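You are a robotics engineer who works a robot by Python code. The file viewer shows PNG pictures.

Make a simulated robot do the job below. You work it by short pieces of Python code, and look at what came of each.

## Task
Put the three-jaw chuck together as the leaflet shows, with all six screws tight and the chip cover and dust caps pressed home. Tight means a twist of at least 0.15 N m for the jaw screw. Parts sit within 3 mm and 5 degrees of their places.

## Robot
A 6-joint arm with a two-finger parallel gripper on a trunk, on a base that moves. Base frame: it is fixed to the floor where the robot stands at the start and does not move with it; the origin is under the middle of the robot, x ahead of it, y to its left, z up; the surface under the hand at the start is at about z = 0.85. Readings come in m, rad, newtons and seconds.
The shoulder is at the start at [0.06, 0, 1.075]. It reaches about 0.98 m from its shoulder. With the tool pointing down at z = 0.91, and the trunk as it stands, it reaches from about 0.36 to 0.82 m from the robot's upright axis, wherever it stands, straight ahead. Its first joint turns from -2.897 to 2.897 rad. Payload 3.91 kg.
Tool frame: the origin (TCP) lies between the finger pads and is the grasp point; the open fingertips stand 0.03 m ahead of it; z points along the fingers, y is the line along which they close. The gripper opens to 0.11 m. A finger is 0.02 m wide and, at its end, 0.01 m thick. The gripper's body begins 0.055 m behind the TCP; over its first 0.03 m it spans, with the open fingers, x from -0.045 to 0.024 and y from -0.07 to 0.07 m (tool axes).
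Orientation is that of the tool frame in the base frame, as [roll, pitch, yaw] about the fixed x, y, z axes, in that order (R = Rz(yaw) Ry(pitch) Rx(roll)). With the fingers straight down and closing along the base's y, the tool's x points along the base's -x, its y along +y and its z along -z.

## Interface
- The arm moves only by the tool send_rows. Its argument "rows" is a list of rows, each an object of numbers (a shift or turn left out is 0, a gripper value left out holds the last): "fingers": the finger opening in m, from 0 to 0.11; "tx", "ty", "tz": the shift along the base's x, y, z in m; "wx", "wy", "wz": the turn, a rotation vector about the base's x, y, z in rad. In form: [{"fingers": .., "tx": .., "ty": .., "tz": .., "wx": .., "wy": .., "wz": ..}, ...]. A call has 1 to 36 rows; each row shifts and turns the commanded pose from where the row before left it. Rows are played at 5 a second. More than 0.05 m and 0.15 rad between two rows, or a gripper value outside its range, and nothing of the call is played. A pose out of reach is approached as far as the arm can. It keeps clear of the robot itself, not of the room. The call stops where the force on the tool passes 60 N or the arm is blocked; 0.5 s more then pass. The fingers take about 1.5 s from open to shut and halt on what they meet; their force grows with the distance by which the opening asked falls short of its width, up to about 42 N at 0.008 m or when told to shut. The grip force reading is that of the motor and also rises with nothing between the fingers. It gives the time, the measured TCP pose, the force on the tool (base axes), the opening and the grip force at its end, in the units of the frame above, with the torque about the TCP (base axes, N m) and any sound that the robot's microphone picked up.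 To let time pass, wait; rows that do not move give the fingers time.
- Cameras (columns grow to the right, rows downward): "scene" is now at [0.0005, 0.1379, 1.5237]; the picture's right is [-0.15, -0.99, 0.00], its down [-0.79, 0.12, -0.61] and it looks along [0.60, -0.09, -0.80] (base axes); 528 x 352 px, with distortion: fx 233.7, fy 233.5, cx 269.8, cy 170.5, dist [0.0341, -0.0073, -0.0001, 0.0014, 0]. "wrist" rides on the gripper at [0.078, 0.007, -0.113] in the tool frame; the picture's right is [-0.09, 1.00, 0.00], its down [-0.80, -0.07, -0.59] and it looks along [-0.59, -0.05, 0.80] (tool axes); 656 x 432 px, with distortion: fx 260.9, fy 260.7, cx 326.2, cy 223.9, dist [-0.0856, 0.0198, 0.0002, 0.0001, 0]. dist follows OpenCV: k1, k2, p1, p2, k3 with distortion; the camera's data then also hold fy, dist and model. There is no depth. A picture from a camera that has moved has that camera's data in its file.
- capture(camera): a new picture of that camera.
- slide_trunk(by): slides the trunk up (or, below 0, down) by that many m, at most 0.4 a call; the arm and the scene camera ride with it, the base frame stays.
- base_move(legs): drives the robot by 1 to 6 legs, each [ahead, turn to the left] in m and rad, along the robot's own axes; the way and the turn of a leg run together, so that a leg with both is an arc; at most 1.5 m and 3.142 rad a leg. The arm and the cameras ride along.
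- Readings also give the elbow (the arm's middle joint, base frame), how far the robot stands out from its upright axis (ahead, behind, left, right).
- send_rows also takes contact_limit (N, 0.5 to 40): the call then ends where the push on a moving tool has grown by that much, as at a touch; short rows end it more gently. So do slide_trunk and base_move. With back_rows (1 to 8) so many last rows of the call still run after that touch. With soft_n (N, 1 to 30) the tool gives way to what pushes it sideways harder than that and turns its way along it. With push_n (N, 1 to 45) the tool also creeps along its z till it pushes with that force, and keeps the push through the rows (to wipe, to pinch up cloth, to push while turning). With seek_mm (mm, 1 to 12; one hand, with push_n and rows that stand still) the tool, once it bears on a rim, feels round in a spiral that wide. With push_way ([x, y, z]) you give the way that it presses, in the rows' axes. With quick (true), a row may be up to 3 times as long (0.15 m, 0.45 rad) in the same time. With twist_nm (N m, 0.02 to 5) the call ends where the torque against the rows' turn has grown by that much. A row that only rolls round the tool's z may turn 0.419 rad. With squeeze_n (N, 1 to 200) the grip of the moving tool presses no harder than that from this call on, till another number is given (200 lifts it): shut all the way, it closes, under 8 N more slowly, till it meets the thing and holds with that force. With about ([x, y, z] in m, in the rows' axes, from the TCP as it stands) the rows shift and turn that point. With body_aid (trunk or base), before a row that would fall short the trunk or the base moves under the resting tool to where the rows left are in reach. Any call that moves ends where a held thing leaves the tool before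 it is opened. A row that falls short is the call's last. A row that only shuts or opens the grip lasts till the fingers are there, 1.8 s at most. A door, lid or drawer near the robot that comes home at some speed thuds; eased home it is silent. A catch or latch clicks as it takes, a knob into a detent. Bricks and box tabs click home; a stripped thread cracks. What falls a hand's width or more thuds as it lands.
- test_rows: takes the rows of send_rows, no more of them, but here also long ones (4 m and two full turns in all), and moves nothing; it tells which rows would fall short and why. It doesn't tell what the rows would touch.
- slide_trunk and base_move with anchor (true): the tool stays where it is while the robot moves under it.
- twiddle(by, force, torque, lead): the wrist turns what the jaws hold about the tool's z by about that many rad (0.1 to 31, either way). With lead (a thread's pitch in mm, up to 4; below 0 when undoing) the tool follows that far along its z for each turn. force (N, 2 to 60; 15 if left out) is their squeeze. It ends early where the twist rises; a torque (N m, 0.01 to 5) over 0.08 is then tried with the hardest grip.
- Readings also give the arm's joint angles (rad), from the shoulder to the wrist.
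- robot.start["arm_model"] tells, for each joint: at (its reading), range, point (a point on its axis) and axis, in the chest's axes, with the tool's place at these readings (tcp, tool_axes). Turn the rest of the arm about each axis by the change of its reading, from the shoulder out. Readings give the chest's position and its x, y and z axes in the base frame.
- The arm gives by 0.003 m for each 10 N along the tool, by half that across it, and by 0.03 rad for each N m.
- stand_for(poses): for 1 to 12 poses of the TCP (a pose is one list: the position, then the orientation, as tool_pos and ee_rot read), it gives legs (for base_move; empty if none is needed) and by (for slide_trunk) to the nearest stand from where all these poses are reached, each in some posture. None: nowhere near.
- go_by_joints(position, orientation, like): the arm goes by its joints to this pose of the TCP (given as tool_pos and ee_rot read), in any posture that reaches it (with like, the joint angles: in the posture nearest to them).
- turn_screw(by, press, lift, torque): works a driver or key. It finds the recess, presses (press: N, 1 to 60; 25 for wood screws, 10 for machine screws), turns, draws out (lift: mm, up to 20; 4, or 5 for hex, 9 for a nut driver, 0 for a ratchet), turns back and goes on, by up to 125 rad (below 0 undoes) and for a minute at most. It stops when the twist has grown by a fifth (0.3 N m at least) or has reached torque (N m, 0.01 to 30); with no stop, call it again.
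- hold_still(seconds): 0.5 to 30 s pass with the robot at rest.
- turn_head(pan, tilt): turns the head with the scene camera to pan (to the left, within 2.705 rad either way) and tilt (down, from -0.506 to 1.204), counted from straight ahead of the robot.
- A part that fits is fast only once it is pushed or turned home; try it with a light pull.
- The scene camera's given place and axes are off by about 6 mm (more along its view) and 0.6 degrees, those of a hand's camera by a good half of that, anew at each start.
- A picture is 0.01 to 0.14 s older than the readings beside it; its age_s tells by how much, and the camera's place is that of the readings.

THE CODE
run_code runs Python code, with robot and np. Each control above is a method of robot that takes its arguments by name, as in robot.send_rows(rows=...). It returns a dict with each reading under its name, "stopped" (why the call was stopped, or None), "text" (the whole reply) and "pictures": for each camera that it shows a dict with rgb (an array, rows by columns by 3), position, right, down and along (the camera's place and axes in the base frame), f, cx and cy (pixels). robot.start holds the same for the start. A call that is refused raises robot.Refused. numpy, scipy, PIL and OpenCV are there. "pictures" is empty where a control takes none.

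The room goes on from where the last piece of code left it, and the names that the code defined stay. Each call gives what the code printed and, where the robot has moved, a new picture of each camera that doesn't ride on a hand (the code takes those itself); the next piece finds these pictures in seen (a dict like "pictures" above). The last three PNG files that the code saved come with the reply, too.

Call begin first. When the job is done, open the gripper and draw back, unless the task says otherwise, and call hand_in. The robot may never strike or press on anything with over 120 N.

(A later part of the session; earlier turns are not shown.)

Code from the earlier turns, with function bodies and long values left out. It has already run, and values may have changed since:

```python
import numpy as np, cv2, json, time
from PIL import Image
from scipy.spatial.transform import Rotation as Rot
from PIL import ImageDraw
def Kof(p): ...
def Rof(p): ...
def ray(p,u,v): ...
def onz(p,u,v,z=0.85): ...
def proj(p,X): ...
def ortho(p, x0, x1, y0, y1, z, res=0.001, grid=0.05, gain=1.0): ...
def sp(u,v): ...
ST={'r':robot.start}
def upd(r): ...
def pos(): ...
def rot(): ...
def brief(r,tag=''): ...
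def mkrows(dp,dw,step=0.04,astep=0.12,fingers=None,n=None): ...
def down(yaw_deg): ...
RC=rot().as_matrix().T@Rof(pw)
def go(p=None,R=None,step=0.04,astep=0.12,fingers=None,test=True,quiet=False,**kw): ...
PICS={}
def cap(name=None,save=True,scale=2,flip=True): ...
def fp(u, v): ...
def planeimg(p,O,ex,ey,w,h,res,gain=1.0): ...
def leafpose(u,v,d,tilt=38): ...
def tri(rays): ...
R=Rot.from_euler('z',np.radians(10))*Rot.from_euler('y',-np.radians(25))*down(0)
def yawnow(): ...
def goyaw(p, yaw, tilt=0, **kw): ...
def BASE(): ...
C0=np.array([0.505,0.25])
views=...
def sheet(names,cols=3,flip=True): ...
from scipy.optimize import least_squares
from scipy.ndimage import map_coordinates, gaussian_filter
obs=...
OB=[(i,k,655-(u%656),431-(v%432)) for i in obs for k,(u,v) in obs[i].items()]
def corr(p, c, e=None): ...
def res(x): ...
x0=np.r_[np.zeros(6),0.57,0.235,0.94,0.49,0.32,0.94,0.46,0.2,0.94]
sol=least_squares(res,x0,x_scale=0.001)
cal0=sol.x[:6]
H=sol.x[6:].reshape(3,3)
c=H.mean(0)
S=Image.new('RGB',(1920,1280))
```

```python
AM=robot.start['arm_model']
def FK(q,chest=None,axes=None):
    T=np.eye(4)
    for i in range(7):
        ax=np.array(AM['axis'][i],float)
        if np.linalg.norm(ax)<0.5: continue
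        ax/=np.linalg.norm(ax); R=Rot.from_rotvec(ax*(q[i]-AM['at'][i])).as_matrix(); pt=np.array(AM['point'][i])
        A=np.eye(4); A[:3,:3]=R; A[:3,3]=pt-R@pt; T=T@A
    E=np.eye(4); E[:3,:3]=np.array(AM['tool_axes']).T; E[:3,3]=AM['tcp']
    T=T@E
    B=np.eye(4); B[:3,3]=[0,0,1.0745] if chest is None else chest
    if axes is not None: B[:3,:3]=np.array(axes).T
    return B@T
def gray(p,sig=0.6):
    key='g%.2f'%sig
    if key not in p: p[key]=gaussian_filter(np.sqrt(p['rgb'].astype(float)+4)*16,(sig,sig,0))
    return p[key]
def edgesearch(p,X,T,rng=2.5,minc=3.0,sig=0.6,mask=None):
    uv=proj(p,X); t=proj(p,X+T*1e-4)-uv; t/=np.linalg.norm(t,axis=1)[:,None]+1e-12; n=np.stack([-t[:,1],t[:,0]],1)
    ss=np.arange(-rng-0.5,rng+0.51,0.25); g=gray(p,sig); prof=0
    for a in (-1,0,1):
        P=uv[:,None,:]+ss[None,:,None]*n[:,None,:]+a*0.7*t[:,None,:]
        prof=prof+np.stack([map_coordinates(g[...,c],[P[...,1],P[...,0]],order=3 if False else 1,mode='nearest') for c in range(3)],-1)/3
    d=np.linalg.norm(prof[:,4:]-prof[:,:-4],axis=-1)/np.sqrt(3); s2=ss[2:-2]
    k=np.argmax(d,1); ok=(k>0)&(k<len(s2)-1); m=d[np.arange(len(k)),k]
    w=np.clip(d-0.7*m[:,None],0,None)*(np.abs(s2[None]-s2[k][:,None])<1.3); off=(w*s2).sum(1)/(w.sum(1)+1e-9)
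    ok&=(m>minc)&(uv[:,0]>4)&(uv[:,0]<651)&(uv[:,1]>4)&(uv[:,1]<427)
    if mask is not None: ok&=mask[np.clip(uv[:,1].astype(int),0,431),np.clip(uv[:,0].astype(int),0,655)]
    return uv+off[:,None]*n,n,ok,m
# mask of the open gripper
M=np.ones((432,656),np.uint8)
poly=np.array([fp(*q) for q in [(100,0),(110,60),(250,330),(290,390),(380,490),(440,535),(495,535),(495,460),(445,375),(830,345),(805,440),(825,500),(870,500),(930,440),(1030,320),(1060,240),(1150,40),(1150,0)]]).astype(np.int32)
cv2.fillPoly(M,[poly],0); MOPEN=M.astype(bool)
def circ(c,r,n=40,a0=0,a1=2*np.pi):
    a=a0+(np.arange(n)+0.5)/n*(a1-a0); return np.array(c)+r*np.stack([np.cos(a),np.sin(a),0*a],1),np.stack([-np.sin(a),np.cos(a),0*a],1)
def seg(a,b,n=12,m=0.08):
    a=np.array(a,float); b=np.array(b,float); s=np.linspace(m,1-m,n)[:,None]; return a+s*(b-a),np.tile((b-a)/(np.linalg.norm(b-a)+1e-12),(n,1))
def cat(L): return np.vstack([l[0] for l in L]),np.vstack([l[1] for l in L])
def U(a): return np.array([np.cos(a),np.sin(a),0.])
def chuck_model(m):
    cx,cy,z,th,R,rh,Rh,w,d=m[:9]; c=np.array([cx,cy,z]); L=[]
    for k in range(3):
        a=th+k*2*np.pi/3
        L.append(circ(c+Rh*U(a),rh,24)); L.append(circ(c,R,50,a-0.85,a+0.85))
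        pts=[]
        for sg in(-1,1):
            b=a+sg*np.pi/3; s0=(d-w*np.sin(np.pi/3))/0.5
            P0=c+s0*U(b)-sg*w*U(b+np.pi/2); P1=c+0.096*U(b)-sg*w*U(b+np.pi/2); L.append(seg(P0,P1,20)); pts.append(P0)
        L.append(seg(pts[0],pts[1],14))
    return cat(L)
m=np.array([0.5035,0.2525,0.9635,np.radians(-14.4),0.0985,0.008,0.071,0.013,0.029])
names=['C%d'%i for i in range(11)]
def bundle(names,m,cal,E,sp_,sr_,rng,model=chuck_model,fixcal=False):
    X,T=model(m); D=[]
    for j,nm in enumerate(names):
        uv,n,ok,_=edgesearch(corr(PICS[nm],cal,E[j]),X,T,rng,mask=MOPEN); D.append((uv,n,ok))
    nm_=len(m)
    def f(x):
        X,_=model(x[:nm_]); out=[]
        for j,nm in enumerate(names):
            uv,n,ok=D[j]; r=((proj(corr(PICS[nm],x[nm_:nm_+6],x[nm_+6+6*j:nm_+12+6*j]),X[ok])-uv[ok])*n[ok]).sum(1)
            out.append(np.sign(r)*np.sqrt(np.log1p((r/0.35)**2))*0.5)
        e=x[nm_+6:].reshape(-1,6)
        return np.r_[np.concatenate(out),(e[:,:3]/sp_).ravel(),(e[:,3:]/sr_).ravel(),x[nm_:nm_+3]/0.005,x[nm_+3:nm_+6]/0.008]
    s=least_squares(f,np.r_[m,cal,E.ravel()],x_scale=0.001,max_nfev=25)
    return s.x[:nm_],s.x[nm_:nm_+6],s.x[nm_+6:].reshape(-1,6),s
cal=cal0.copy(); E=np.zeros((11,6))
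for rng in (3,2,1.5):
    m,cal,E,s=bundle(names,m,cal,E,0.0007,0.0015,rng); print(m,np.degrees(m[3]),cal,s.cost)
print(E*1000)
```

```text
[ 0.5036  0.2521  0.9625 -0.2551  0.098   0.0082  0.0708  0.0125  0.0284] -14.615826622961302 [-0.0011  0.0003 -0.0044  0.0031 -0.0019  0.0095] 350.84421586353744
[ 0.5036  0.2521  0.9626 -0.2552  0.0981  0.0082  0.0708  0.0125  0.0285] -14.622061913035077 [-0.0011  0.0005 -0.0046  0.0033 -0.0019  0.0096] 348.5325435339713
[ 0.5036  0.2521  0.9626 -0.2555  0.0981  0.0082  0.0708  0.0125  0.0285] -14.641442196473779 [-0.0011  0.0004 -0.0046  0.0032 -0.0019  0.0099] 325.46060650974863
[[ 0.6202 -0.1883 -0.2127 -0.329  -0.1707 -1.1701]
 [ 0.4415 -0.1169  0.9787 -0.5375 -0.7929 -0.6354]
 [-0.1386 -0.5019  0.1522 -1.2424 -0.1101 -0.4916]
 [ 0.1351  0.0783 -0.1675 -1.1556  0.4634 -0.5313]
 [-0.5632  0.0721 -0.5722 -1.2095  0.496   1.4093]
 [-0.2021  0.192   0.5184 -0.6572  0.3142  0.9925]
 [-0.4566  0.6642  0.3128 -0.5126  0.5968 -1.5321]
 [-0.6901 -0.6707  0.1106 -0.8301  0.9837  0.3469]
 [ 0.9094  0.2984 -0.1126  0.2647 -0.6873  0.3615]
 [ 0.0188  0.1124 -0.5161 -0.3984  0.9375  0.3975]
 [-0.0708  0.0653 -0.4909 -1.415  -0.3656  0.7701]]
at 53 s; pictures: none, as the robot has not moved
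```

```python
m2,cal2,E2,s=bundle(names,m,cal,E,0.003,0.006,1.5)
A=[]
for j,nm in enumerate(names):
    p=PICS[nm]; q=corr(p,cal2,E2[j]); Rt=p['R'].as_matrix()
    A.append(np.r_[Rt.T@(q['position']-p['tcp']),Rot.from_matrix((Rt.T@Rof(q))@RC.T).as_rotvec()])
A=np.array(A); print(A*1000); print(A.mean(0)*1000,A.std(0)*1000); print(E2.std(0)*1000,cal2)
for k in range(4):
    r=robot.hold_still(seconds=0.5); p=robot.capture(camera='wrist')['pictures']['wrist']
    T=FK(r['joint angles'],r['chest position'],r['chest axes'])
    print(r['tool_pos'],r['ee_rot'],r['joint angles'],r['chest position'],r['robot x, y, heading'],p['position'],p['along'],T[:3,3],Rot.from_matrix(T[:3,:3]).as_euler('xyz'))
for k in range(4):
    r=robot.send_rows(rows=[dict(tz=0.005),dict(tz=-0.005),{},{}]); p=robot.capture(camera='wrist')['pictures']['wrist']
    T=FK(r['joint angles'],r['chest position'],r['chest axes'])
    print(r['tool_pos'],r['ee_rot'],r['joint angles'],r['chest position'],r['robot x, y, heading'],p['position'],p['along'],T[:3,3],Rot.from_matrix(T[:3,:3]).as_euler('xyz'))
upd(r);
```

```text
[[  78.467     3.1385 -114.286    -4.5149    5.5536    7.2556]
 [  80.1416    4.7216 -115.4524   -2.7949   10.0571    4.7535]
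 [  80.9694    6.3242 -113.0883    0.4703    8.6049    3.9042]
 [  80.4591    4.3473 -114.8024  -13.732     8.6209    2.0249]
 [  80.2009    5.5361 -113.1253  -14.7684    5.8471   -0.1868]
 [  78.3655    5.103  -114.3456   -6.5364   10.7496    1.6958]
 [  80.1777    3.9274 -114.4282    1.084     0.5081    5.517 ]
 [  78.7122    5.8611 -114.4023   -3.7747    2.1475    3.0117]
 [  77.7511    7.8103 -113.4666   -6.0027    3.9881    1.5162]
 [  79.6131    7.3469 -113.499    -5.0753   -2.9806    4.2303]
 [  78.5381    4.2494 -113.1825   -9.9555    0.1877    3.2976]]
[  79.3996    5.306  -114.0071   -5.9637    4.844     3.3654] [1.0136 1.3768 0.7446 4.889  4.2819 1.9882]
[0.7885 0.7823 0.7656 2.437  2.1831 2.1173] [-0.0017 -0.0004 -0.0016  0.0043  0.0022  0.0049]
[0.5053, 0.249, 1.0608] [-3.136, 0.351, 1.33] [-0.602, 0.496, 0.0, 1.611, -0.234, 1.312, 2.506] [0.0005, 0.0, 1.0745] [0.0019, 0.003, 0.003] [0.5385 0.3553 1.1406] [-0.2535 -0.7937 -0.5529] [0.5049 0.2495 1.0593] [-3.1353  0.3508  1.3305]
[0.5053, 0.249, 1.0607] [-3.136, 0.351, 1.33] [-0.602, 0.496, 0.0, 1.611, -0.234, 1.312, 2.506] [0.0005, 0.0, 1.0745] [0.0019, 0.003, 0.003] [0.5385 0.3553 1.1405] [-0.2535 -0.7938 -0.5529] [0.5049 0.2495 1.0593] [-3.1353  0.3508  1.3305]
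[0.5053, 0.249, 1.0608] [-3.136, 0.351, 1.33] [-0.602, 0.496, 0.0, 1.611, -0.234, 1.312, 2.506] [0.0005, 0.0, 1.0745] [0.0019, 0.003, 0.003] [0.5385 0.3552 1.1406] [-0.2535 -0.7937 -0.5529] [0.5049 0.2495 1.0593] [-3.1353  0.3508  1.3305]
[0.5053, 0.249, 1.0608] [-3.136, 0.351, 1.33] [-0.602, 0.496, 0.0, 1.611, -0.234, 1.312, 2.506] [0.0005, 0.0, 1.0745] [0.0019, 0.003, 0.003] [0.5385 0.3552 1.1406] [-0.2535 -0.7937 -0.5529] [0.5049 0.2495 1.0593] [-3.1353  0.3508  1.3305]
[0.5049, 0.2496, 1.0597] [-3.136, 0.351, 1.33] [-0.602, 0.496, 0.0, 1.609, -0.234, 1.312, 2.506] [0.0004, -0.0001, 1.0746] [0.0019, 0.003, 0.003] [0.5385 0.3568 1.1393] [-0.2538 -0.7953 -0.5504] [0.5054 0.2498 1.0601] [-3.1368  0.3492  1.33  ]
[0.5039, 0.2495, 1.0594] [-3.136, 0.351, 1.33] [-0.602, 0.492, 0.0, 1.614, -0.234, 1.312, 2.508] [0.0005, 0.0, 1.0746] [0.0019, 0.003, 0.003] [0.5365 0.3556 1.1393] [-0.253  -0.7957 -0.5503] [0.5041 0.2489 1.0606] [-3.1367  0.3501  1.3281]
[0.5031, 0.2493, 1.0596] [-3.136, 0.351, 1.33] [-0.602, 0.494, 0.0, 1.613, -0.234, 1.312, 2.508] [0.0005, -0.0001, 1.0745] [0.0019, 0.003, 0.003] [0.5368 0.356  1.1388] [-0.253  -0.7958 -0.5503] [0.5043 0.249  1.0598] [-3.1361  0.3507  1.3283]
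[0.5034, 0.2495, 1.0601] [-3.136, 0.351, 1.33] [-0.602, 0.494, 0.0, 1.611, -0.234, 1.312, 2.508] [0.0004, -0.0001, 1.0746] [0.0019, 0.003, 0.003] [0.5375 0.3561 1.14  ] [-0.255  -0.7941 -0.5516] [0.5048 0.2494 1.0605] [-3.1375  0.3492  1.3279]
at 59 s; pictures: scene
```

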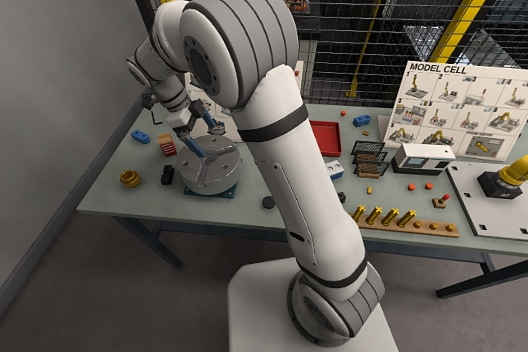

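```python
def cap(name=None,save=False,scale=2,flip=True):
    p=robot.capture(camera='wrist')['pictures']['wrist']
    p['tcp']=pos(); p['R']=rot(); r=ST['r']; p['fk']=FK(r['joint angles'],r['chest position'],r['chest axes']); p['w']=r['gripper_width']
    if name:
        PICS[name]=p
        if save: show(p,name,scale)
    return p
def show(p,name,scale=2,box=None,gain=1.0):
    im=p['rgb']
    if gain!=1: im=(255*(im/255.)**(1/gain)).astype(np.uint8)
    I=Image.fromarray(im).rotate(180)
    if box: I=I.crop(box)
    I=I.resize((I.width*scale,I.height*scale),Image.LANCZOS)
    if name: I.save(name+'.png')
    return I
def settle(t=0.5): return upd(robot.hold_still(seconds=t))
go([0.5,0.2,1.1],quiet=True)
views=[((0.50,0.02,1.03),-104),((0.48,0.02,1.0),-14),((0.42,-0.03,1.0),-14),((0.44,-0.02,1.02),60),((0.42,-0.2,1.05),60),((0.42,-0.22,1.05),-14),((0.42,-0.4,1.06),-14),((0.72,-0.3,1.1),-14),((0.70,-0.27,1.08),-50)]
for i,(P,y) in enumerate(views):
    goyaw(P,y,quiet=True); settle(); cap('R%d'%i); print(i,pos(),ST['r']['joint angles'])
sheet(['R%d'%i for i in range(9)]).save('sh.png')
```

```text
0 [0.4989 0.0188 1.0319] [-0.044, 0.25, 0.0, 2.042, -0.002, 0.845, 1.861]
1 [0.4823 0.0209 0.9977] [-0.051, 0.272, 0.0, 2.128, -0.003, 0.738, 0.302]
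2 [ 0.418  -0.0309  1.0009] [0.082, 0.141, 0.0, 2.3, 0.0, 0.702, 0.166]
3 [ 0.4411 -0.019   1.0193] [0.051, 0.152, 0.0, 2.222, -0.005, 0.771, -1.098]
4 [ 0.4198 -0.1989  1.0483] [0.506, 0.168, 0.0, 2.105, 0.0, 0.873, -1.557]
5 [ 0.4197 -0.2216  1.0505] [0.55, 0.185, 0.0, 2.07, -0.003, 0.883, -0.3]
6 [ 0.4207 -0.3999  1.0617] [0.838, 0.431, 0.0, 1.677, 0.002, 1.033, -0.593]
7 [ 0.7203 -0.2991  1.1005] [0.428, 0.977, 0.0, 0.59, 0.002, 1.567, -0.188]
8 [ 0.7005 -0.2702  1.078 ] [0.401, 0.838, 0.0, 0.92, 0.003, 1.381, 0.469]
at 80 s; pictures: scene, sh.png
```

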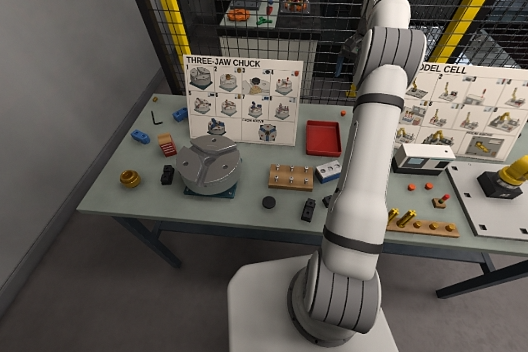

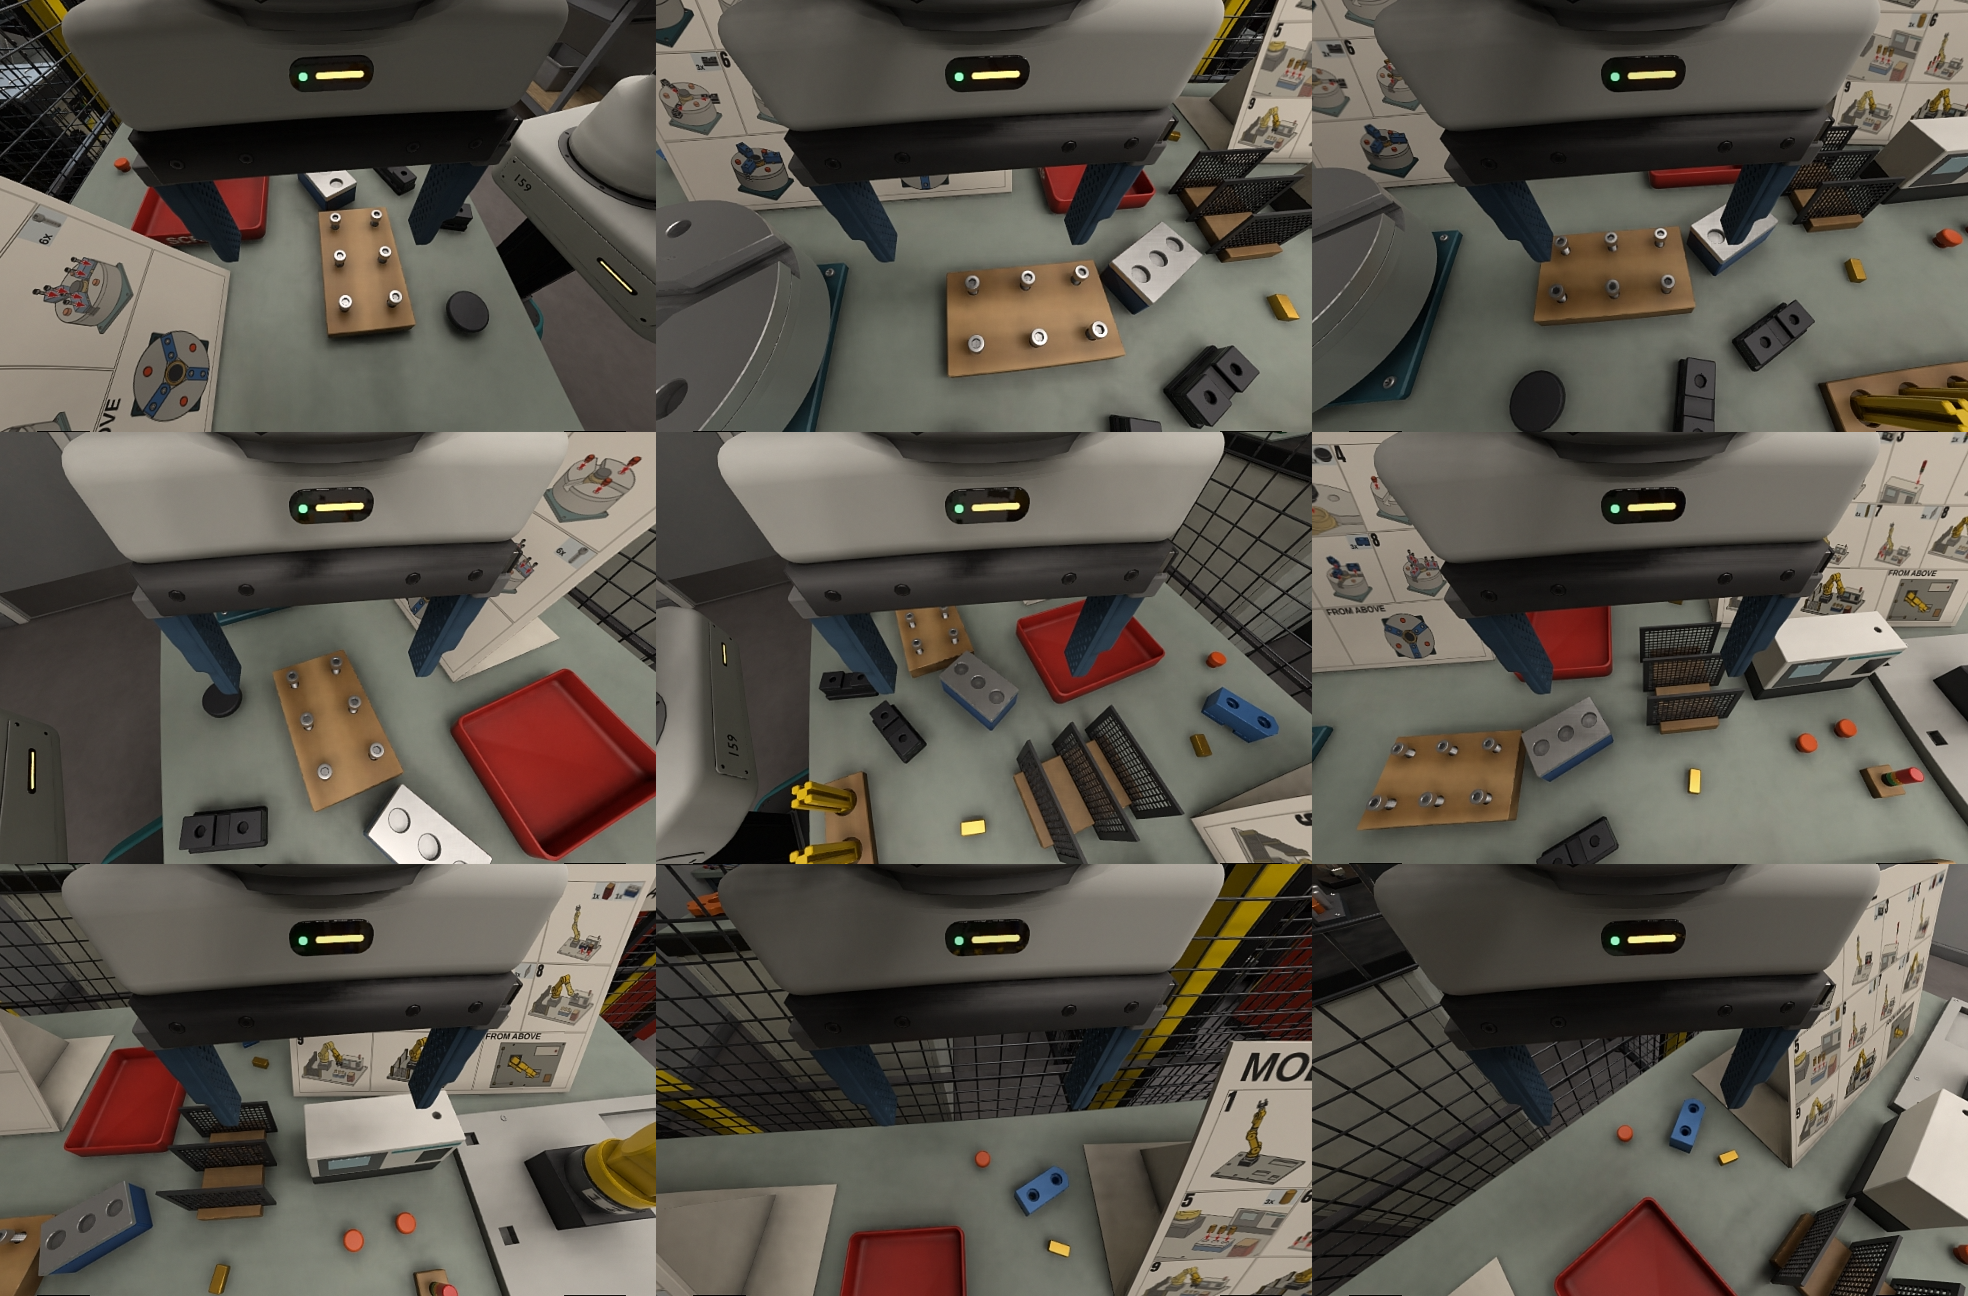

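```python
allp=list(PICS.keys()); print(allp)
A=np.array([np.r_[p['R'].as_matrix().T@(p['position']-p['tcp']),Rot.from_matrix((p['R'].as_matrix().T@Rof(p))@RC.T).as_rotvec()] for p in PICS.values()])
print(A.mean(0),A.std(0))
CAMP0=A.mean(0)[:3]; RC0=Rot.from_rotvec(A.mean(0)[3:]).as_matrix()@RC
def toolpose(p):
    Ra=Rof(p)@RC0.T; Rb=p['R'].as_matrix()
    R=Rot.from_rotvec(0.5*Rot.from_matrix(Rb@Ra.T).as_rotvec()).as_matrix()@Ra
    return 0.5*(p['position']-R@CAMP0+p['tcp']),R
sift=cv2.SIFT_create(contrastThreshold=0.02)
FE={}
M2=cv2.erode(cv2.resize(M,None,fx=2,fy=2,interpolation=cv2.INTER_NEAREST),np.ones((13,13)))
for n in allp:
    g=cv2.cvtColor(PICS[n]['rgb'],cv2.COLOR_RGB2GRAY); g=cv2.resize(g,None,fx=2,fy=2,interpolation=cv2.INTER_CUBIC)
    k,d=sift.detectAndCompute(g,M2); uv=(np.array([q.pt for q in k])-0.25+0.5)/2-0.5
    q=corr(PICS[n],cal); nn=cv2.undistortPointsIter(uv[:,None,:],Kof(q),np.array(q['dist']),None,None,(3,50,1e-9))[:,0]
    D=np.c_[nn,np.ones(len(nn))]@Rof(q).T; D/=np.linalg.norm(D,axis=1)[:,None]
    FE[n]=(uv,d,q['position'],D)
bf=cv2.BFMatcher(); MT=[]
for i,a_ in enumerate(allp):
    for b_ in allp[i+1:]:
        ua,da,oa,Da=FE[a_]; ub,db,ob,Db=FE[b_]
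        got=[]
        for m1,m2_ in bf.knnMatch(da,db,k=2):
            if m1.distance<0.72*m2_.distance:
                d1,d2=Da[m1.queryIdx],Db[m1.trainIdx]
                if d1@d2>0.997: continue
                X,e=tri([(oa,d1),(ob,d2)])
                if e[0]<0.0015 and 0.84<X[2]<1.13 and (X-oa)@d1>0.1 and (X-ob)@d2>0.1 and np.linalg.norm(X-oa)<0.6 and np.linalg.norm(X[:2]-m[:2])>0.105: got.append((a_,b_,ua[m1.queryIdx],ub[m1.trainIdx]))
        if len(got)>=4:
            idx=np.random.RandomState(0).permutation(len(got))[:40]; MT+= [got[j] for j in idx]
print(len(MT),{n:sum(1 for t in MT if n in t[:2]) for n in allp})
```

```text
['a', 'L1', 'L2', 'L3', 'L4', 'L5', 'L6', 'L7', 'S1', 'S2', 'S3', 'C0', 'C1', 'C2', 'C3', 'C4', 'C5', 'C6', 'C7', 'C8', 'C9', 'C10', 'R0', 'R1', 'R2', 'R3', 'R4', 'R5', 'R6', 'R7', 'R8']
[ 0.0782  0.0063 -0.1131 -0.0007  0.0004  0.0001] [0.0009 0.0012 0.0008 0.0013 0.0016 0.0014]
6214 {'a': 394, 'L1': 696, 'L2': 758, 'L3': 638, 'L4': 688, 'L5': 835, 'L6': 436, 'L7': 457, 'S1': 482, 'S2': 211, 'S3': 458, 'C0': 297, 'C1': 574, 'C2': 544, 'C3': 156, 'C4': 69, 'C5': 549, 'C6': 125, 'C7': 455, 'C8': 690, 'C9': 400, 'C10': 593, 'R0': 411, 'R1': 384, 'R2': 325, 'R3': 182, 'R4': 21, 'R5': 425, 'R6': 78, 'R7': 52, 'R8': 45}
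at 80 s; pictures: none, as the robot has not moved
```

```python
TP={n:toolpose(PICS[n]) for n in allp}; ix={n:i for i,n in enumerate(allp)}
ia=np.array([ix[t[0]] for t in MT]); ib=np.array([ix[t[1]] for t in MT]); UA=np.array([t[2] for t in MT]); UB=np.array([t[3] for t in MT])
P0=np.array([TP[n][0] for n in allp]); R0=np.array([TP[n][1] for n in allp])
INTR0=np.array([260.9,260.7,326.2,223.9,-0.0856,0.0198])
def undist(uv,I):
    xd=(uv[:,0]-I[2])/I[0]; yd=(uv[:,1]-I[3])/I[1]; x,y=xd.copy(),yd.copy()
    for _ in range(12):
        r2=x*x+y*y; f=1+I[4]*r2+I[5]*r2*r2
        x=(xd-2*0.0002*x*y-0.0001*(r2+2*x*x))/f; y=(yd-0.0002*(r2+2*y*y)-2*0.0001*x*y)/f
    D=np.c_[x,y,np.ones(len(x))]; return D/np.linalg.norm(D,axis=1)[:,None]
def mkview(p,o,Rc,I):
    q=dict(p); q['position']=o; q['right'],q['down'],q['along']=Rc.T; q['f'],q['fy'],q['cx'],q['cy']=I[:4]; q['dist']=np.array([I[4],I[5],0.0002,0.0001,0]); return q
def unpack(x):
    cp=CAMP0+x[:3]; rc=RC0@Rot.from_rotvec(x[3:6]).as_matrix(); I=INTR0+x[6:12]*np.array([300,300,300,300,1,1]); mm=x[12:21]; e=x[21:].reshape(-1,6)
    Rt=Rot.from_rotvec(e[:,3:]).as_matrix()@R0; O=P0+e[:,:3]+Rt@cp; return cp,rc,I,mm,e,O,Rt@rc
def runBA(x,freeI):
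    cp,rc,I,mm,e,O,Rc=unpack(x); X,T=chuck_model(mm); D={}
    for n in names: D[n]=edgesearch(mkview(PICS[n],O[ix[n]],Rc[ix[n]],I),X,T,1.5,mask=MOPEN)
    def f(x):
        cp,rc,I,mm,e,O,Rc=unpack(x)
        da=np.einsum('nij,nj->ni',Rc[ia],undist(UA,I)); db=np.einsum('nij,nj->ni',Rc[ib],undist(UB,I)); b=O[ib]-O[ia]; b/=np.linalg.norm(b,axis=1)[:,None]
        na=np.cross(b,da); nb=np.cross(b,db); r=(na*db).sum(1)/np.sqrt((na*na).sum(1)+(nb*nb).sum(1))*261
        out=[np.sign(r)*np.sqrt(np.log1p((r/0.25)**2))*0.5]
        X,_=chuck_model(mm)
        for n in names:
            uv,nn,ok,_=D[n]; r=((proj(mkview(PICS[n],O[ix[n]],Rc[ix[n]],I),X[ok])-uv[ok])*nn[ok]).sum(1); out.append(np.sign(r)*np.sqrt(np.log1p((r/0.35)**2))*0.5)
        return np.r_[np.concatenate(out),(e[:,:3]/0.0005).ravel(),(e[:,3:]/0.0009).ravel(),x[:3]/0.004,x[3:6]/0.007,x[6:12]/(0.005 if freeI else 1e-5)]
    s=least_squares(f,x,x_scale=0.001,max_nfev=15); return s
x=np.r_[RC0@cal[:3],cal[3:],np.zeros(6),m,np.zeros(6*len(allp))]
t0=time.time()
for fr in (False,False,True):
    s=runBA(x,fr); x=s.x; cp,rc,I,mm,e,O,Rc=unpack(x)
    sd=np.sqrt(np.diag(np.linalg.inv(s.jac.T@s.jac)))
    print(fr,s.cost,'mount',cp,x[3:6],'sd',sd[:6]*1000,'I',I,'\nchuck',mm,np.degrees(mm[3]),sd[12:15]*1000,e.std(0)*1000,time.time()-t0)
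    if not fr: xfix=x.copy()
```

```text
False 689.8141664154804 mount [ 0.0816  0.0059 -0.118 ] [ 0.0013 -0.003   0.0105] sd [0.1734 0.139  0.366  0.4383 0.3908 0.4116] I [260.9001 260.6999 326.1997 223.8999  -0.0856   0.0198] 
chuck [ 0.5034  0.2526  0.9618 -0.2564  0.0989  0.0081  0.0715  0.0126  0.0286] -14.689531567836474 [0.1358 0.1335 0.5072] [0.427  0.408  0.5335 0.4649 0.4169 0.5268] 30.508309364318848
False 741.9412004946191 mount [ 0.0815  0.006  -0.118 ] [ 0.0014 -0.0031  0.0105] sd [0.1723 0.1382 0.3656 0.4331 0.3884 0.4109] I [260.9002 260.6999 326.1998 223.8999  -0.0856   0.0198] 
chuck [ 0.5034  0.2527  0.9619 -0.2566  0.0989  0.0082  0.0715  0.0126  0.0287] -14.700758316775508 [0.1354 0.1334 0.5066] [0.4648 0.4183 0.5483 0.4808 0.3217 0.5419] 61.61610698699951
True 741.6110306525918 mount [ 0.0818  0.0057 -0.1177] [ 0.002  -0.0041  0.0106] sd [0.2553 0.159  0.5113 0.7212 0.4403 0.4141] I [261.1156 260.8255 325.5533 223.5066  -0.0865   0.02  ] 
chuck [ 0.5034  0.2528  0.9616 -0.2563  0.099   0.0083  0.0715  0.0126  0.0287] -14.683498013270377 [0.1356 0.1336 0.551 ] [0.4575 0.4178 0.5416 0.4524 0.3176 0.5515] 87.98568987846375
at 80 s; pictures: none, as the robot has not moved
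```

```python
CP,RCAM,INTR,CH,_,_,_=unpack(xfix)
def V(p):
    t,R=toolpose(p); q=mkview(p,t+R@CP,R@RCAM,INTR0); q['t']=t; q['Rt']=R; return q
def VT(p): # view in the tool frame
    return mkview(p,CP,RCAM,INTR0)
def grip(w,n=None,**kw):
    r=upd(robot.send_rows(rows=[dict(fingers=float(w))]+[{}]*(2 if n is None else n),**kw)); return r
goyaw([0.55,-0.15,1.12],-14,quiet=True)
goyaw([0.52,0.47,1.08],-14,quiet=True)
def overlay(q,pts=None,lines=None,box=None,scale=4,gain=1.3,flip=True):
    im=(255*(q['rgb']/255.)**(1/gain)).astype(np.uint8); I=Image.fromarray(im).rotate(180)
    if box is None: box=(0,0,656,432)
    I=I.crop(box); I=I.resize((I.width*scale,I.height*scale),Image.BICUBIC); d=ImageDraw.Draw(I,'RGBA')
    def px(X):
        uv=proj(q,X); return np.c_[(655-uv[:,0]-box[0]+0.5)*scale-0.5,(431-uv[:,1]-box[1]+0.5)*scale-0.5]
    if pts is not None:
        for u,v in px(pts): d.ellipse([u-1,v-1,u+1,v+1],fill=(0,255,0,255))
    for L in lines or []:
        d.line([tuple(a) for a in px(L)],fill=(255,255,0,170))
    return I
S=Image.new('RGB',(1440,1600))
for j,w in enumerate([0.11,0.06,0.025,0.0]):
    r=grip(w); p=cap('F%d'%j); w=r['gripper_width']; print(w)
    L=[[[x_,s_*w/2,z_] for x_,z_ in [(-0.01,-0.03),(-0.01,0.03),(0.01,0.03),(0.01,-0.03)]] for s_ in (1,-1)]+[[[0.01,s_*w/2,0.03],[0.01,s_*(w/2+0.01),0.03]] for s_ in (1,-1)]
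    S.paste(overlay(VT(p),lines=L,box=(150,170,510,270),gain=1.8),(0,j*400))
S.save('sh.png')
```

```text
0.1101
0.0601
0.0251
0.0002
at 91 s; pictures: scene, sh.png
```

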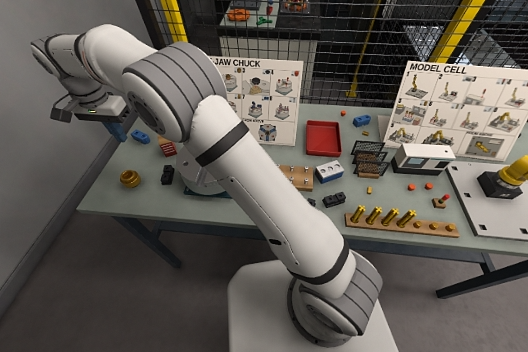

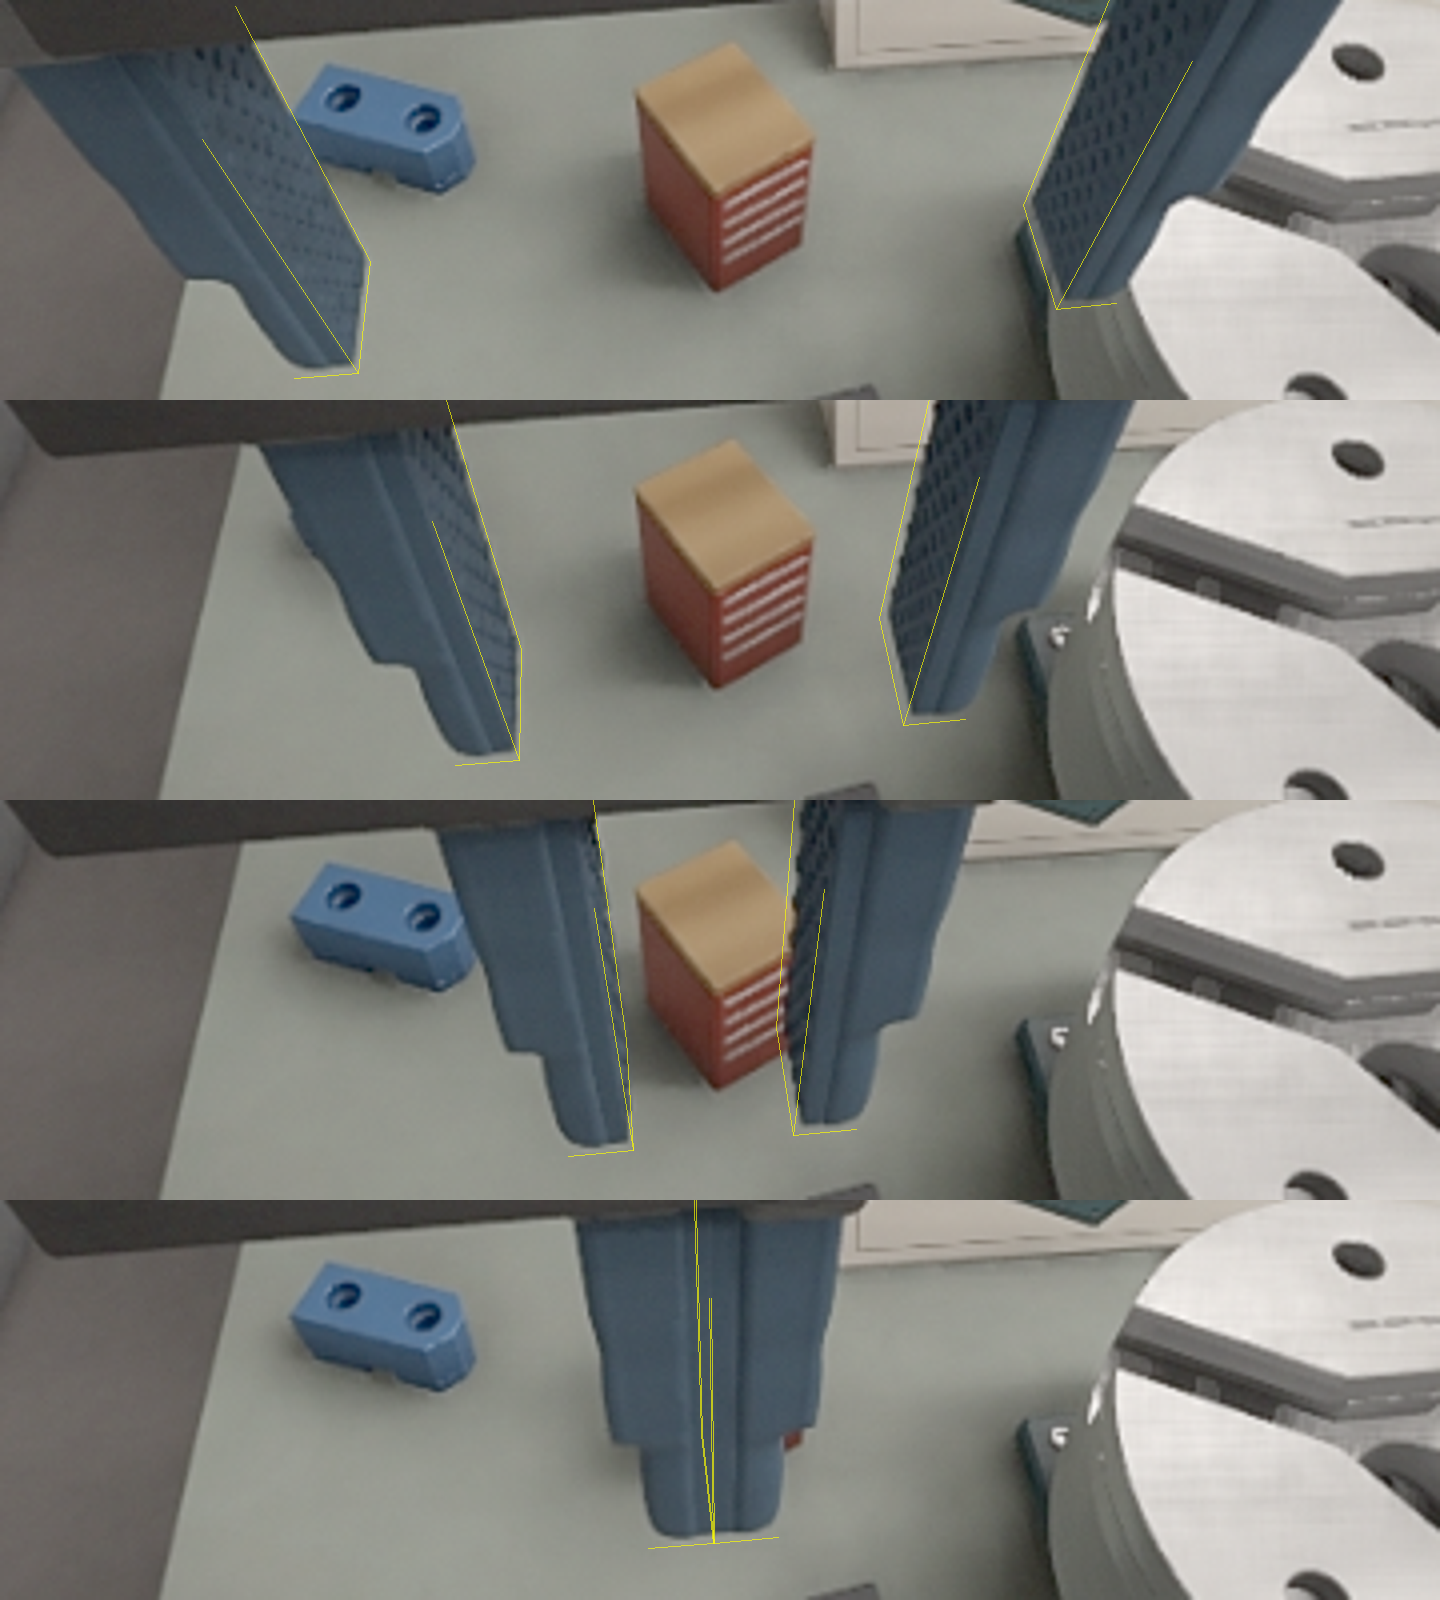

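```python
CC=CH[:3].copy(); TH=CH[3]
def est():
    # best estimate of the tool pose now: reading and picture pose averaged
    p=cap(); return toolpose(p)
def touch(d,dist,lim=3,step=0.002,**kw):
    d=np.array(d,float); d/=np.linalg.norm(d)
    return upd(robot.send_rows(rows=mkrows(d*dist,np.zeros(3),n=min(36,int(np.ceil(dist/step)))),contact_limit=lim,**kw))
P=CC+0.06*U(TH+2*np.pi/3+0.4)
go([P[0],P[1],1.05],down(-14),quiet=True); go([P[0],P[1],1.002],quiet=True)
r=touch([0,0,-1],0.02,3,0.0007); print(r['text']); r=settle(1); brief(r); print(est()[0])
go(pos()+[0,0,0.04],quiet=True)
go([0.46,0.48,1.03],quiet=True); go([0.46,0.48,0.89],quiet=True)
r=touch([0,0,-1],0.02,3,0.0007); brief(r); r=settle(1); brief(r); print(est()[0])
go(pos()+[0,0,0.1],quiet=True)
```

```text
t: 98.2
tool_pos: [0.4669, 0.3009, 0.9895]
ee_rot: [3.14, -0.002, 2.9]
contact_force: [0.2, -0.6, 1.2]
wrist_torque: [0.01, -0.01, -0.03]
gripper_width: 0.0002
grasp_force: 30.8
joint angles: [-0.637, 0.452, 0.0, 1.864, 0.002, 0.826, 0.874]
elbow: [0.228, 0.1219, 1.4184]
joints allow a turn about the tool's z of: [2.094, -3.84]
trunk travel left (down, up): [-0.5, 0.11]
robot x, y, heading: [0.0019, 0.003, 0.003]
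stands out: [0.526, 0.26, 0.361, 0.263]
chest position: [0.0005, -0.0001, 1.0745]
chest axes: [[1.0, 0.0, -0.0001], [0.0, 1.0, 0.0], [0.0001, 0.0, 1.0]]
head pan, tilt: [-0.155, 0.922]
stopped in row 20: the force on the tool changed by as much as was asked; the commanded pose now lies on the row's line, as far along as the tool got
 t=99.2 p [0.4669 0.3009 0.9895] rpy [ 3.14  -0.002  2.9  ] F [-0.6, -0.2, 1.1] T [0.0, -0.01, 0.02] w 0.0002 g 30.4 stop None []
[0.467  0.3008 0.9895]
 t=106.6 p [0.4585 0.4789 0.8803] rpy [3.14  0.    2.904] F [1.4, 0.3, 1.1] T [-0.01, 0.02, -0.01] w 0.0002 g 30.4 stop stopped in row 16: the force on the tool changed by as much as was asked; the commanded pose now lies on the row's line, as far along as the tool got []
 t=107.6 p [0.4585 0.4789 0.8803] rpy [3.14  0.    2.904] F [-0.1, 0.1, 0.3] T [-0.01, -0.01, -0.03] w 0.0002 g 30.7 stop None []
[0.4591 0.4791 0.8804]
at 109 s; pictures: scene
```

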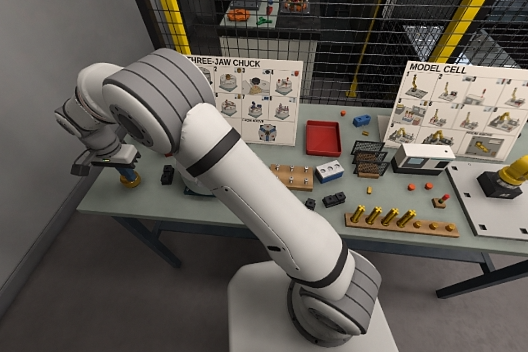

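```python
def runBA2(x):
    cp,rc,I,mm,e,O,Rc=unpack(x); X,T=chuck_model(mm); D={}
    for n in names: D[n]=edgesearch(mkview(PICS[n],O[ix[n]],Rc[ix[n]],I),X,T,1.5,mask=MOPEN)
    def f(x):
        cp,rc,I,mm,e,O,Rc=unpack(x)
        da=np.einsum('nij,nj->ni',Rc[ia],undist(UA,I)); db=np.einsum('nij,nj->ni',Rc[ib],undist(UB,I)); b=O[ib]-O[ia]; b/=np.linalg.norm(b,axis=1)[:,None]
        na=np.cross(b,da); nb=np.cross(b,db); r=(na*db).sum(1)/np.sqrt((na*na).sum(1)+(nb*nb).sum(1))*261
        out=[np.sign(r)*np.sqrt(np.log1p((r/0.25)**2))*0.5]
        X,_=chuck_model(mm)
        for n in names:
            uv,nn,ok,_=D[n]; r=((proj(mkview(PICS[n],O[ix[n]],Rc[ix[n]],I),X[ok])-uv[ok])*nn[ok]).sum(1); out.append(np.sign(r)*np.sqrt(np.log1p((r/0.35)**2))*0.5)
        return np.r_[np.concatenate(out),(e[:,:3]/0.0005).ravel(),(e[:,3:]/0.0009).ravel(),x[:3]/0.004,x[3:6]/0.007,x[6:12]/1e-5,(mm[2]-0.9599)/0.0001]
    return least_squares(f,x,x_scale=0.001,max_nfev=15)
s=runBA2(xfix); xfix=s.x; CP,RCAM,INTR,CH,e,_,_=unpack(xfix); print(s.cost,CP,xfix[3:6],CH,np.degrees(CH[3]))
CC=CH[:3].copy(); TH=CH[3]
grip(0.11)
B0=np.array([0.53,0.54])
for i,(y,off,z,tl) in enumerate([(45,0.02,0.99,0),(-20,0.0,0.98,0),(100,0.0,0.98,0),(100,-0.04,0.96,25)]):
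    xy=B0+off*U(np.radians(y))[:2]; goyaw([xy[0],xy[1],z],y,tl,quiet=True); settle(); cap('B%d'%i)
S=Image.new('RGB',(1600,1280))
for i in range(4): S.paste(show(PICS['B%d'%i],None,4,(230,220,430,380),1.3),((i%2)*800,(i//2)*640))
S.save('sh.png')
```

```text
760.624597156794 [ 0.0819  0.006  -0.117 ] [ 0.0011 -0.0032  0.0106] [ 0.5035  0.2527  0.96   -0.2565  0.0993  0.0083  0.0717  0.0126  0.0288] -14.695354343429175
at 122 s; pictures: scene, sh.png
```

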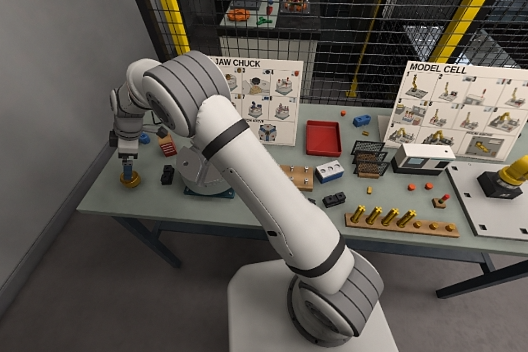

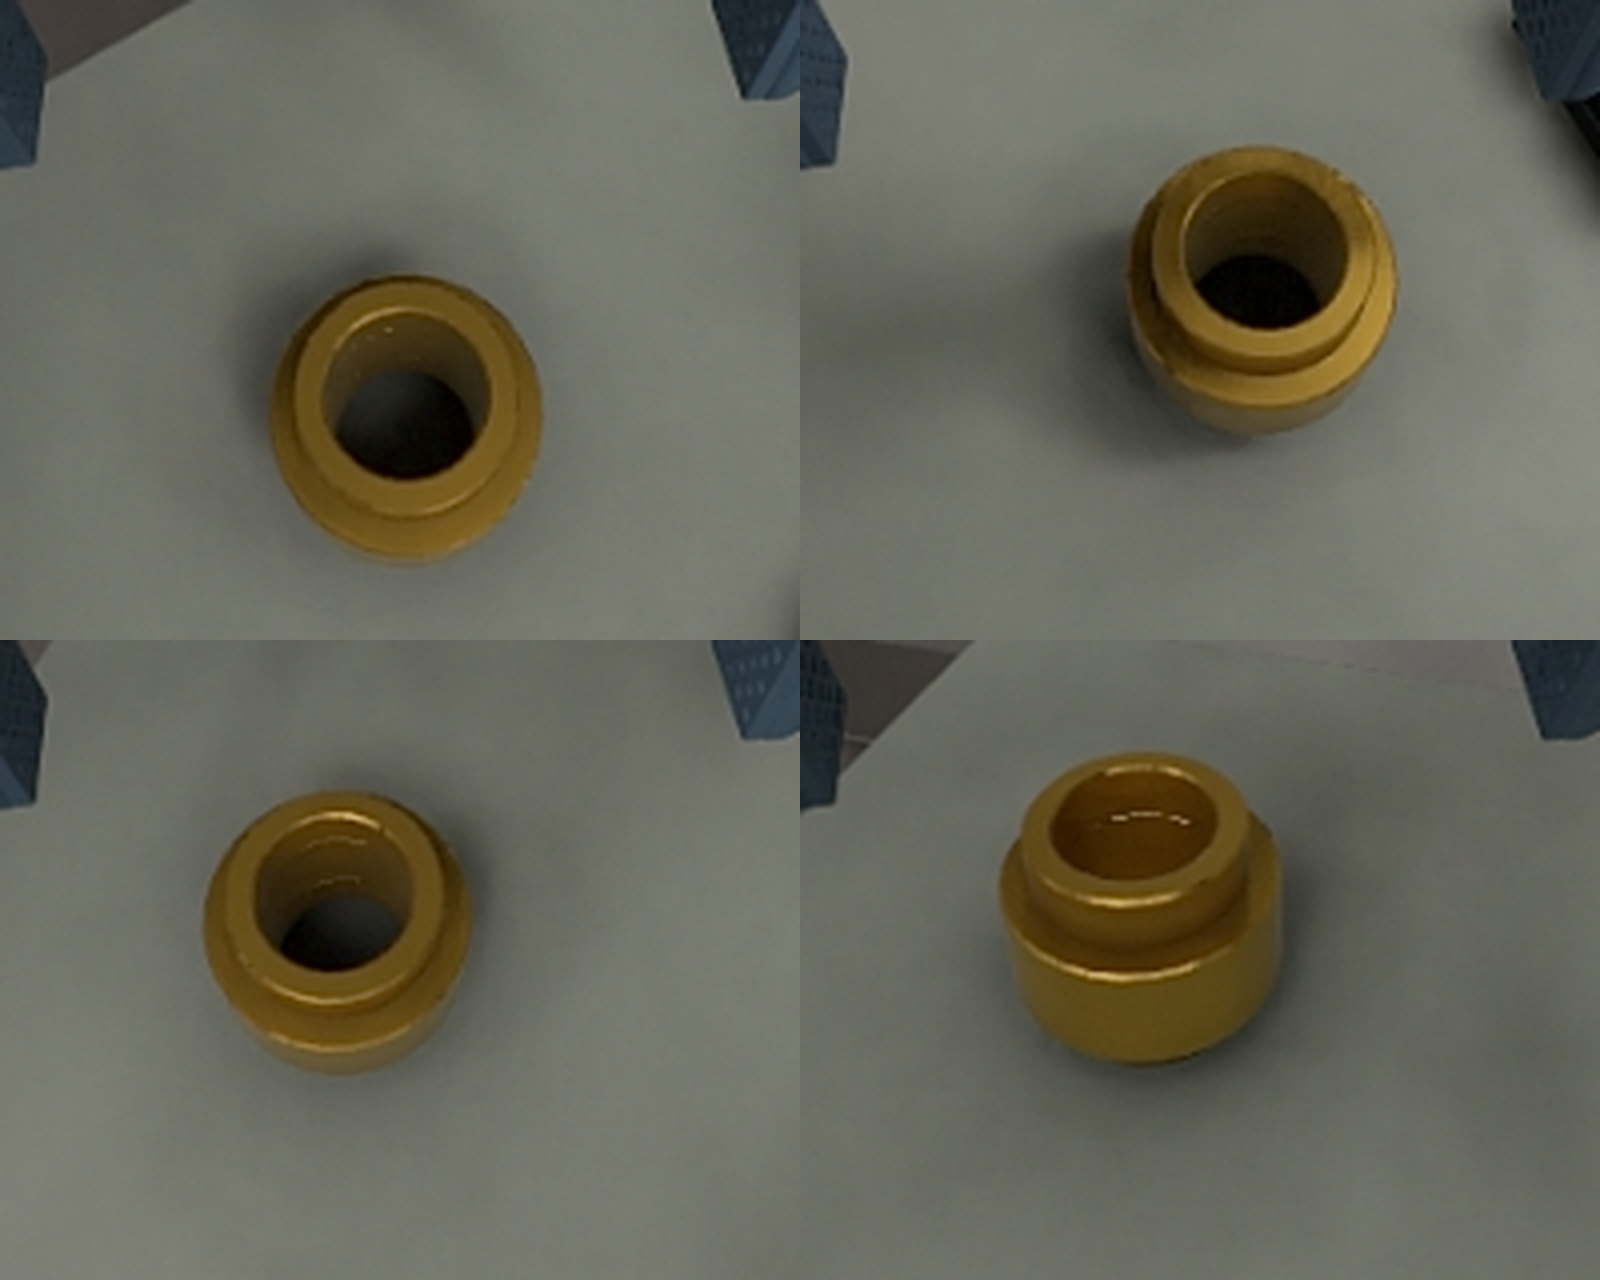

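```python
def shiftv(q,e):
    q=dict(q); q['position']=q['position']+e[:3]
    if len(e)>3:
        R=Rot.from_rotvec(e[3:6]).as_matrix()@Rof(q); q['right'],q['down'],q['along']=R.T
    return q
def fit(model,x0,views,prior=None,rngs=(4,2.5,1.5,1.5),sp=0.0005,mask=None,minc=3.0,verbose=True):
    # model(x,q) -> X,T ; every view may shift by sp
    x0=np.array(x0,float); n=len(x0); x=np.r_[x0,np.zeros(3*len(views))]; prior=np.full(n,0.01) if prior is None else np.array(prior,float)
    for q in views: gray(q)
    for rng in rngs:
        D=[]
        for j,q in enumerate(views):
            X,T=model(x[:n],q); D.append(edgesearch(shiftv(q,x[n+3*j:n+3*j+3]),X,T,rng,minc,mask=mask))
        c=0.35*max(1,rng/1.5)
        def f(x):
            out=[]
            for j,q in enumerate(views):
                X,_=model(x[:n],q); uv,nn,ok,_=D[j]
                r=((proj(shiftv(q,x[n+3*j:n+3*j+3]),X[ok])-uv[ok])*nn[ok]).sum(1); out.append(np.sign(r)*np.sqrt(np.log1p((r/c)**2))*0.7)
            return np.r_[np.concatenate(out),x[n:]/sp,(x[:n]-x0)/prior]
        s=least_squares(f,x,x_scale=0.001,max_nfev=20); x=s.x
    if verbose: print('fit',np.round(x[:n],5),'n',[int(d[2].sum()) for d in D],'cost/pt %.2f'%(s.cost/max(1,sum(d[2].sum() for d in D))))
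    return x[:n],[shiftv(q,x[n+3*j:n+3*j+3]) for j,q in enumerate(views)]
def showfit(model,x,views,name='sh',half=50,scale=5,cols=4,gain=1.4,centre=None):
    rows=(len(views)+cols-1)//cols; W=2*half*scale; S=Image.new('RGB',(W*min(cols,len(views)),W*rows))
    for j,q in enumerate(views):
        X,_=model(x,q); uv=proj(q,X.mean(0) if centre is None else centre)[0]; u,v=int(655-uv[0]),int(431-uv[1])
        S.paste(overlay(q,pts=X,box=(u-half,v-half,u+half,v+half),scale=scale,gain=gain),((j%cols)*W,(j//cols)*W))
    S.save(name+'.png')
def toward(q,c): d=q['position']-c; return np.arctan2(d[1],d[0])
def bush(x,q):
    cx,cy,z1,ri,r1,z2,R,z3=x; a=toward(q,np.array([cx,cy,0]))
    return cat([circ([cx,cy,z1],ri,40),circ([cx,cy,z1],r1,40),circ([cx,cy,z2],R,30,a-1.9,a+1.9),circ([cx,cy,z3],R,14,a-0.8,a+0.8)])
vs=[V(PICS['B%d'%i]) for i in range(4)]
def cp_(box,sc,u,v): return 655-(box[0]+(u+0.5)/sc-0.5),431-(box[1]+(v+0.5)/sc-0.5)
bx=(230,220)
X,e=tri([ray(vs[0],*cp_(bx,4,406,395)),ray(vs[1],*cp_(bx,4,465,250)),ray(vs[2],*cp_(bx,4,333,255)),ray(vs[3],*cp_(bx,4,333,185))]); print(X,e)
xb,vv=fit(bush,[X[0],X[1],X[2],0.0155,0.021,X[2]-0.012,0.027,X[2]-0.04],vs); showfit(bush,xb,vv,'sh')
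def bore(x,q): return circ(x[:3],x[3],50)
vs=[V(PICS[n]) for n in names]
xo,vv=fit(bore,[CC[0],CC[1],0.936,0.0185],vs); showfit(bore,xo,vv,'s2',half=40,scale=5)
```

```text
[0.5183 0.5297 0.8955] [0.00024662617767372963, 0.0005643014366445595, 0.0011112851700248066, 0.0005207204412119284]
fit [0.5184 0.5298 0.8964 0.016  0.0219 0.8858 0.0276 0.8609] n [111, 119, 117, 119] cost/pt 0.15
fit [0.5033 0.2526 0.9345 0.0204] n [50, 50, 50, 50, 50, 50, 48, 49, 42, 49, 47] cost/pt 0.18
at 122 s; pictures: sh.png, s2.png
```

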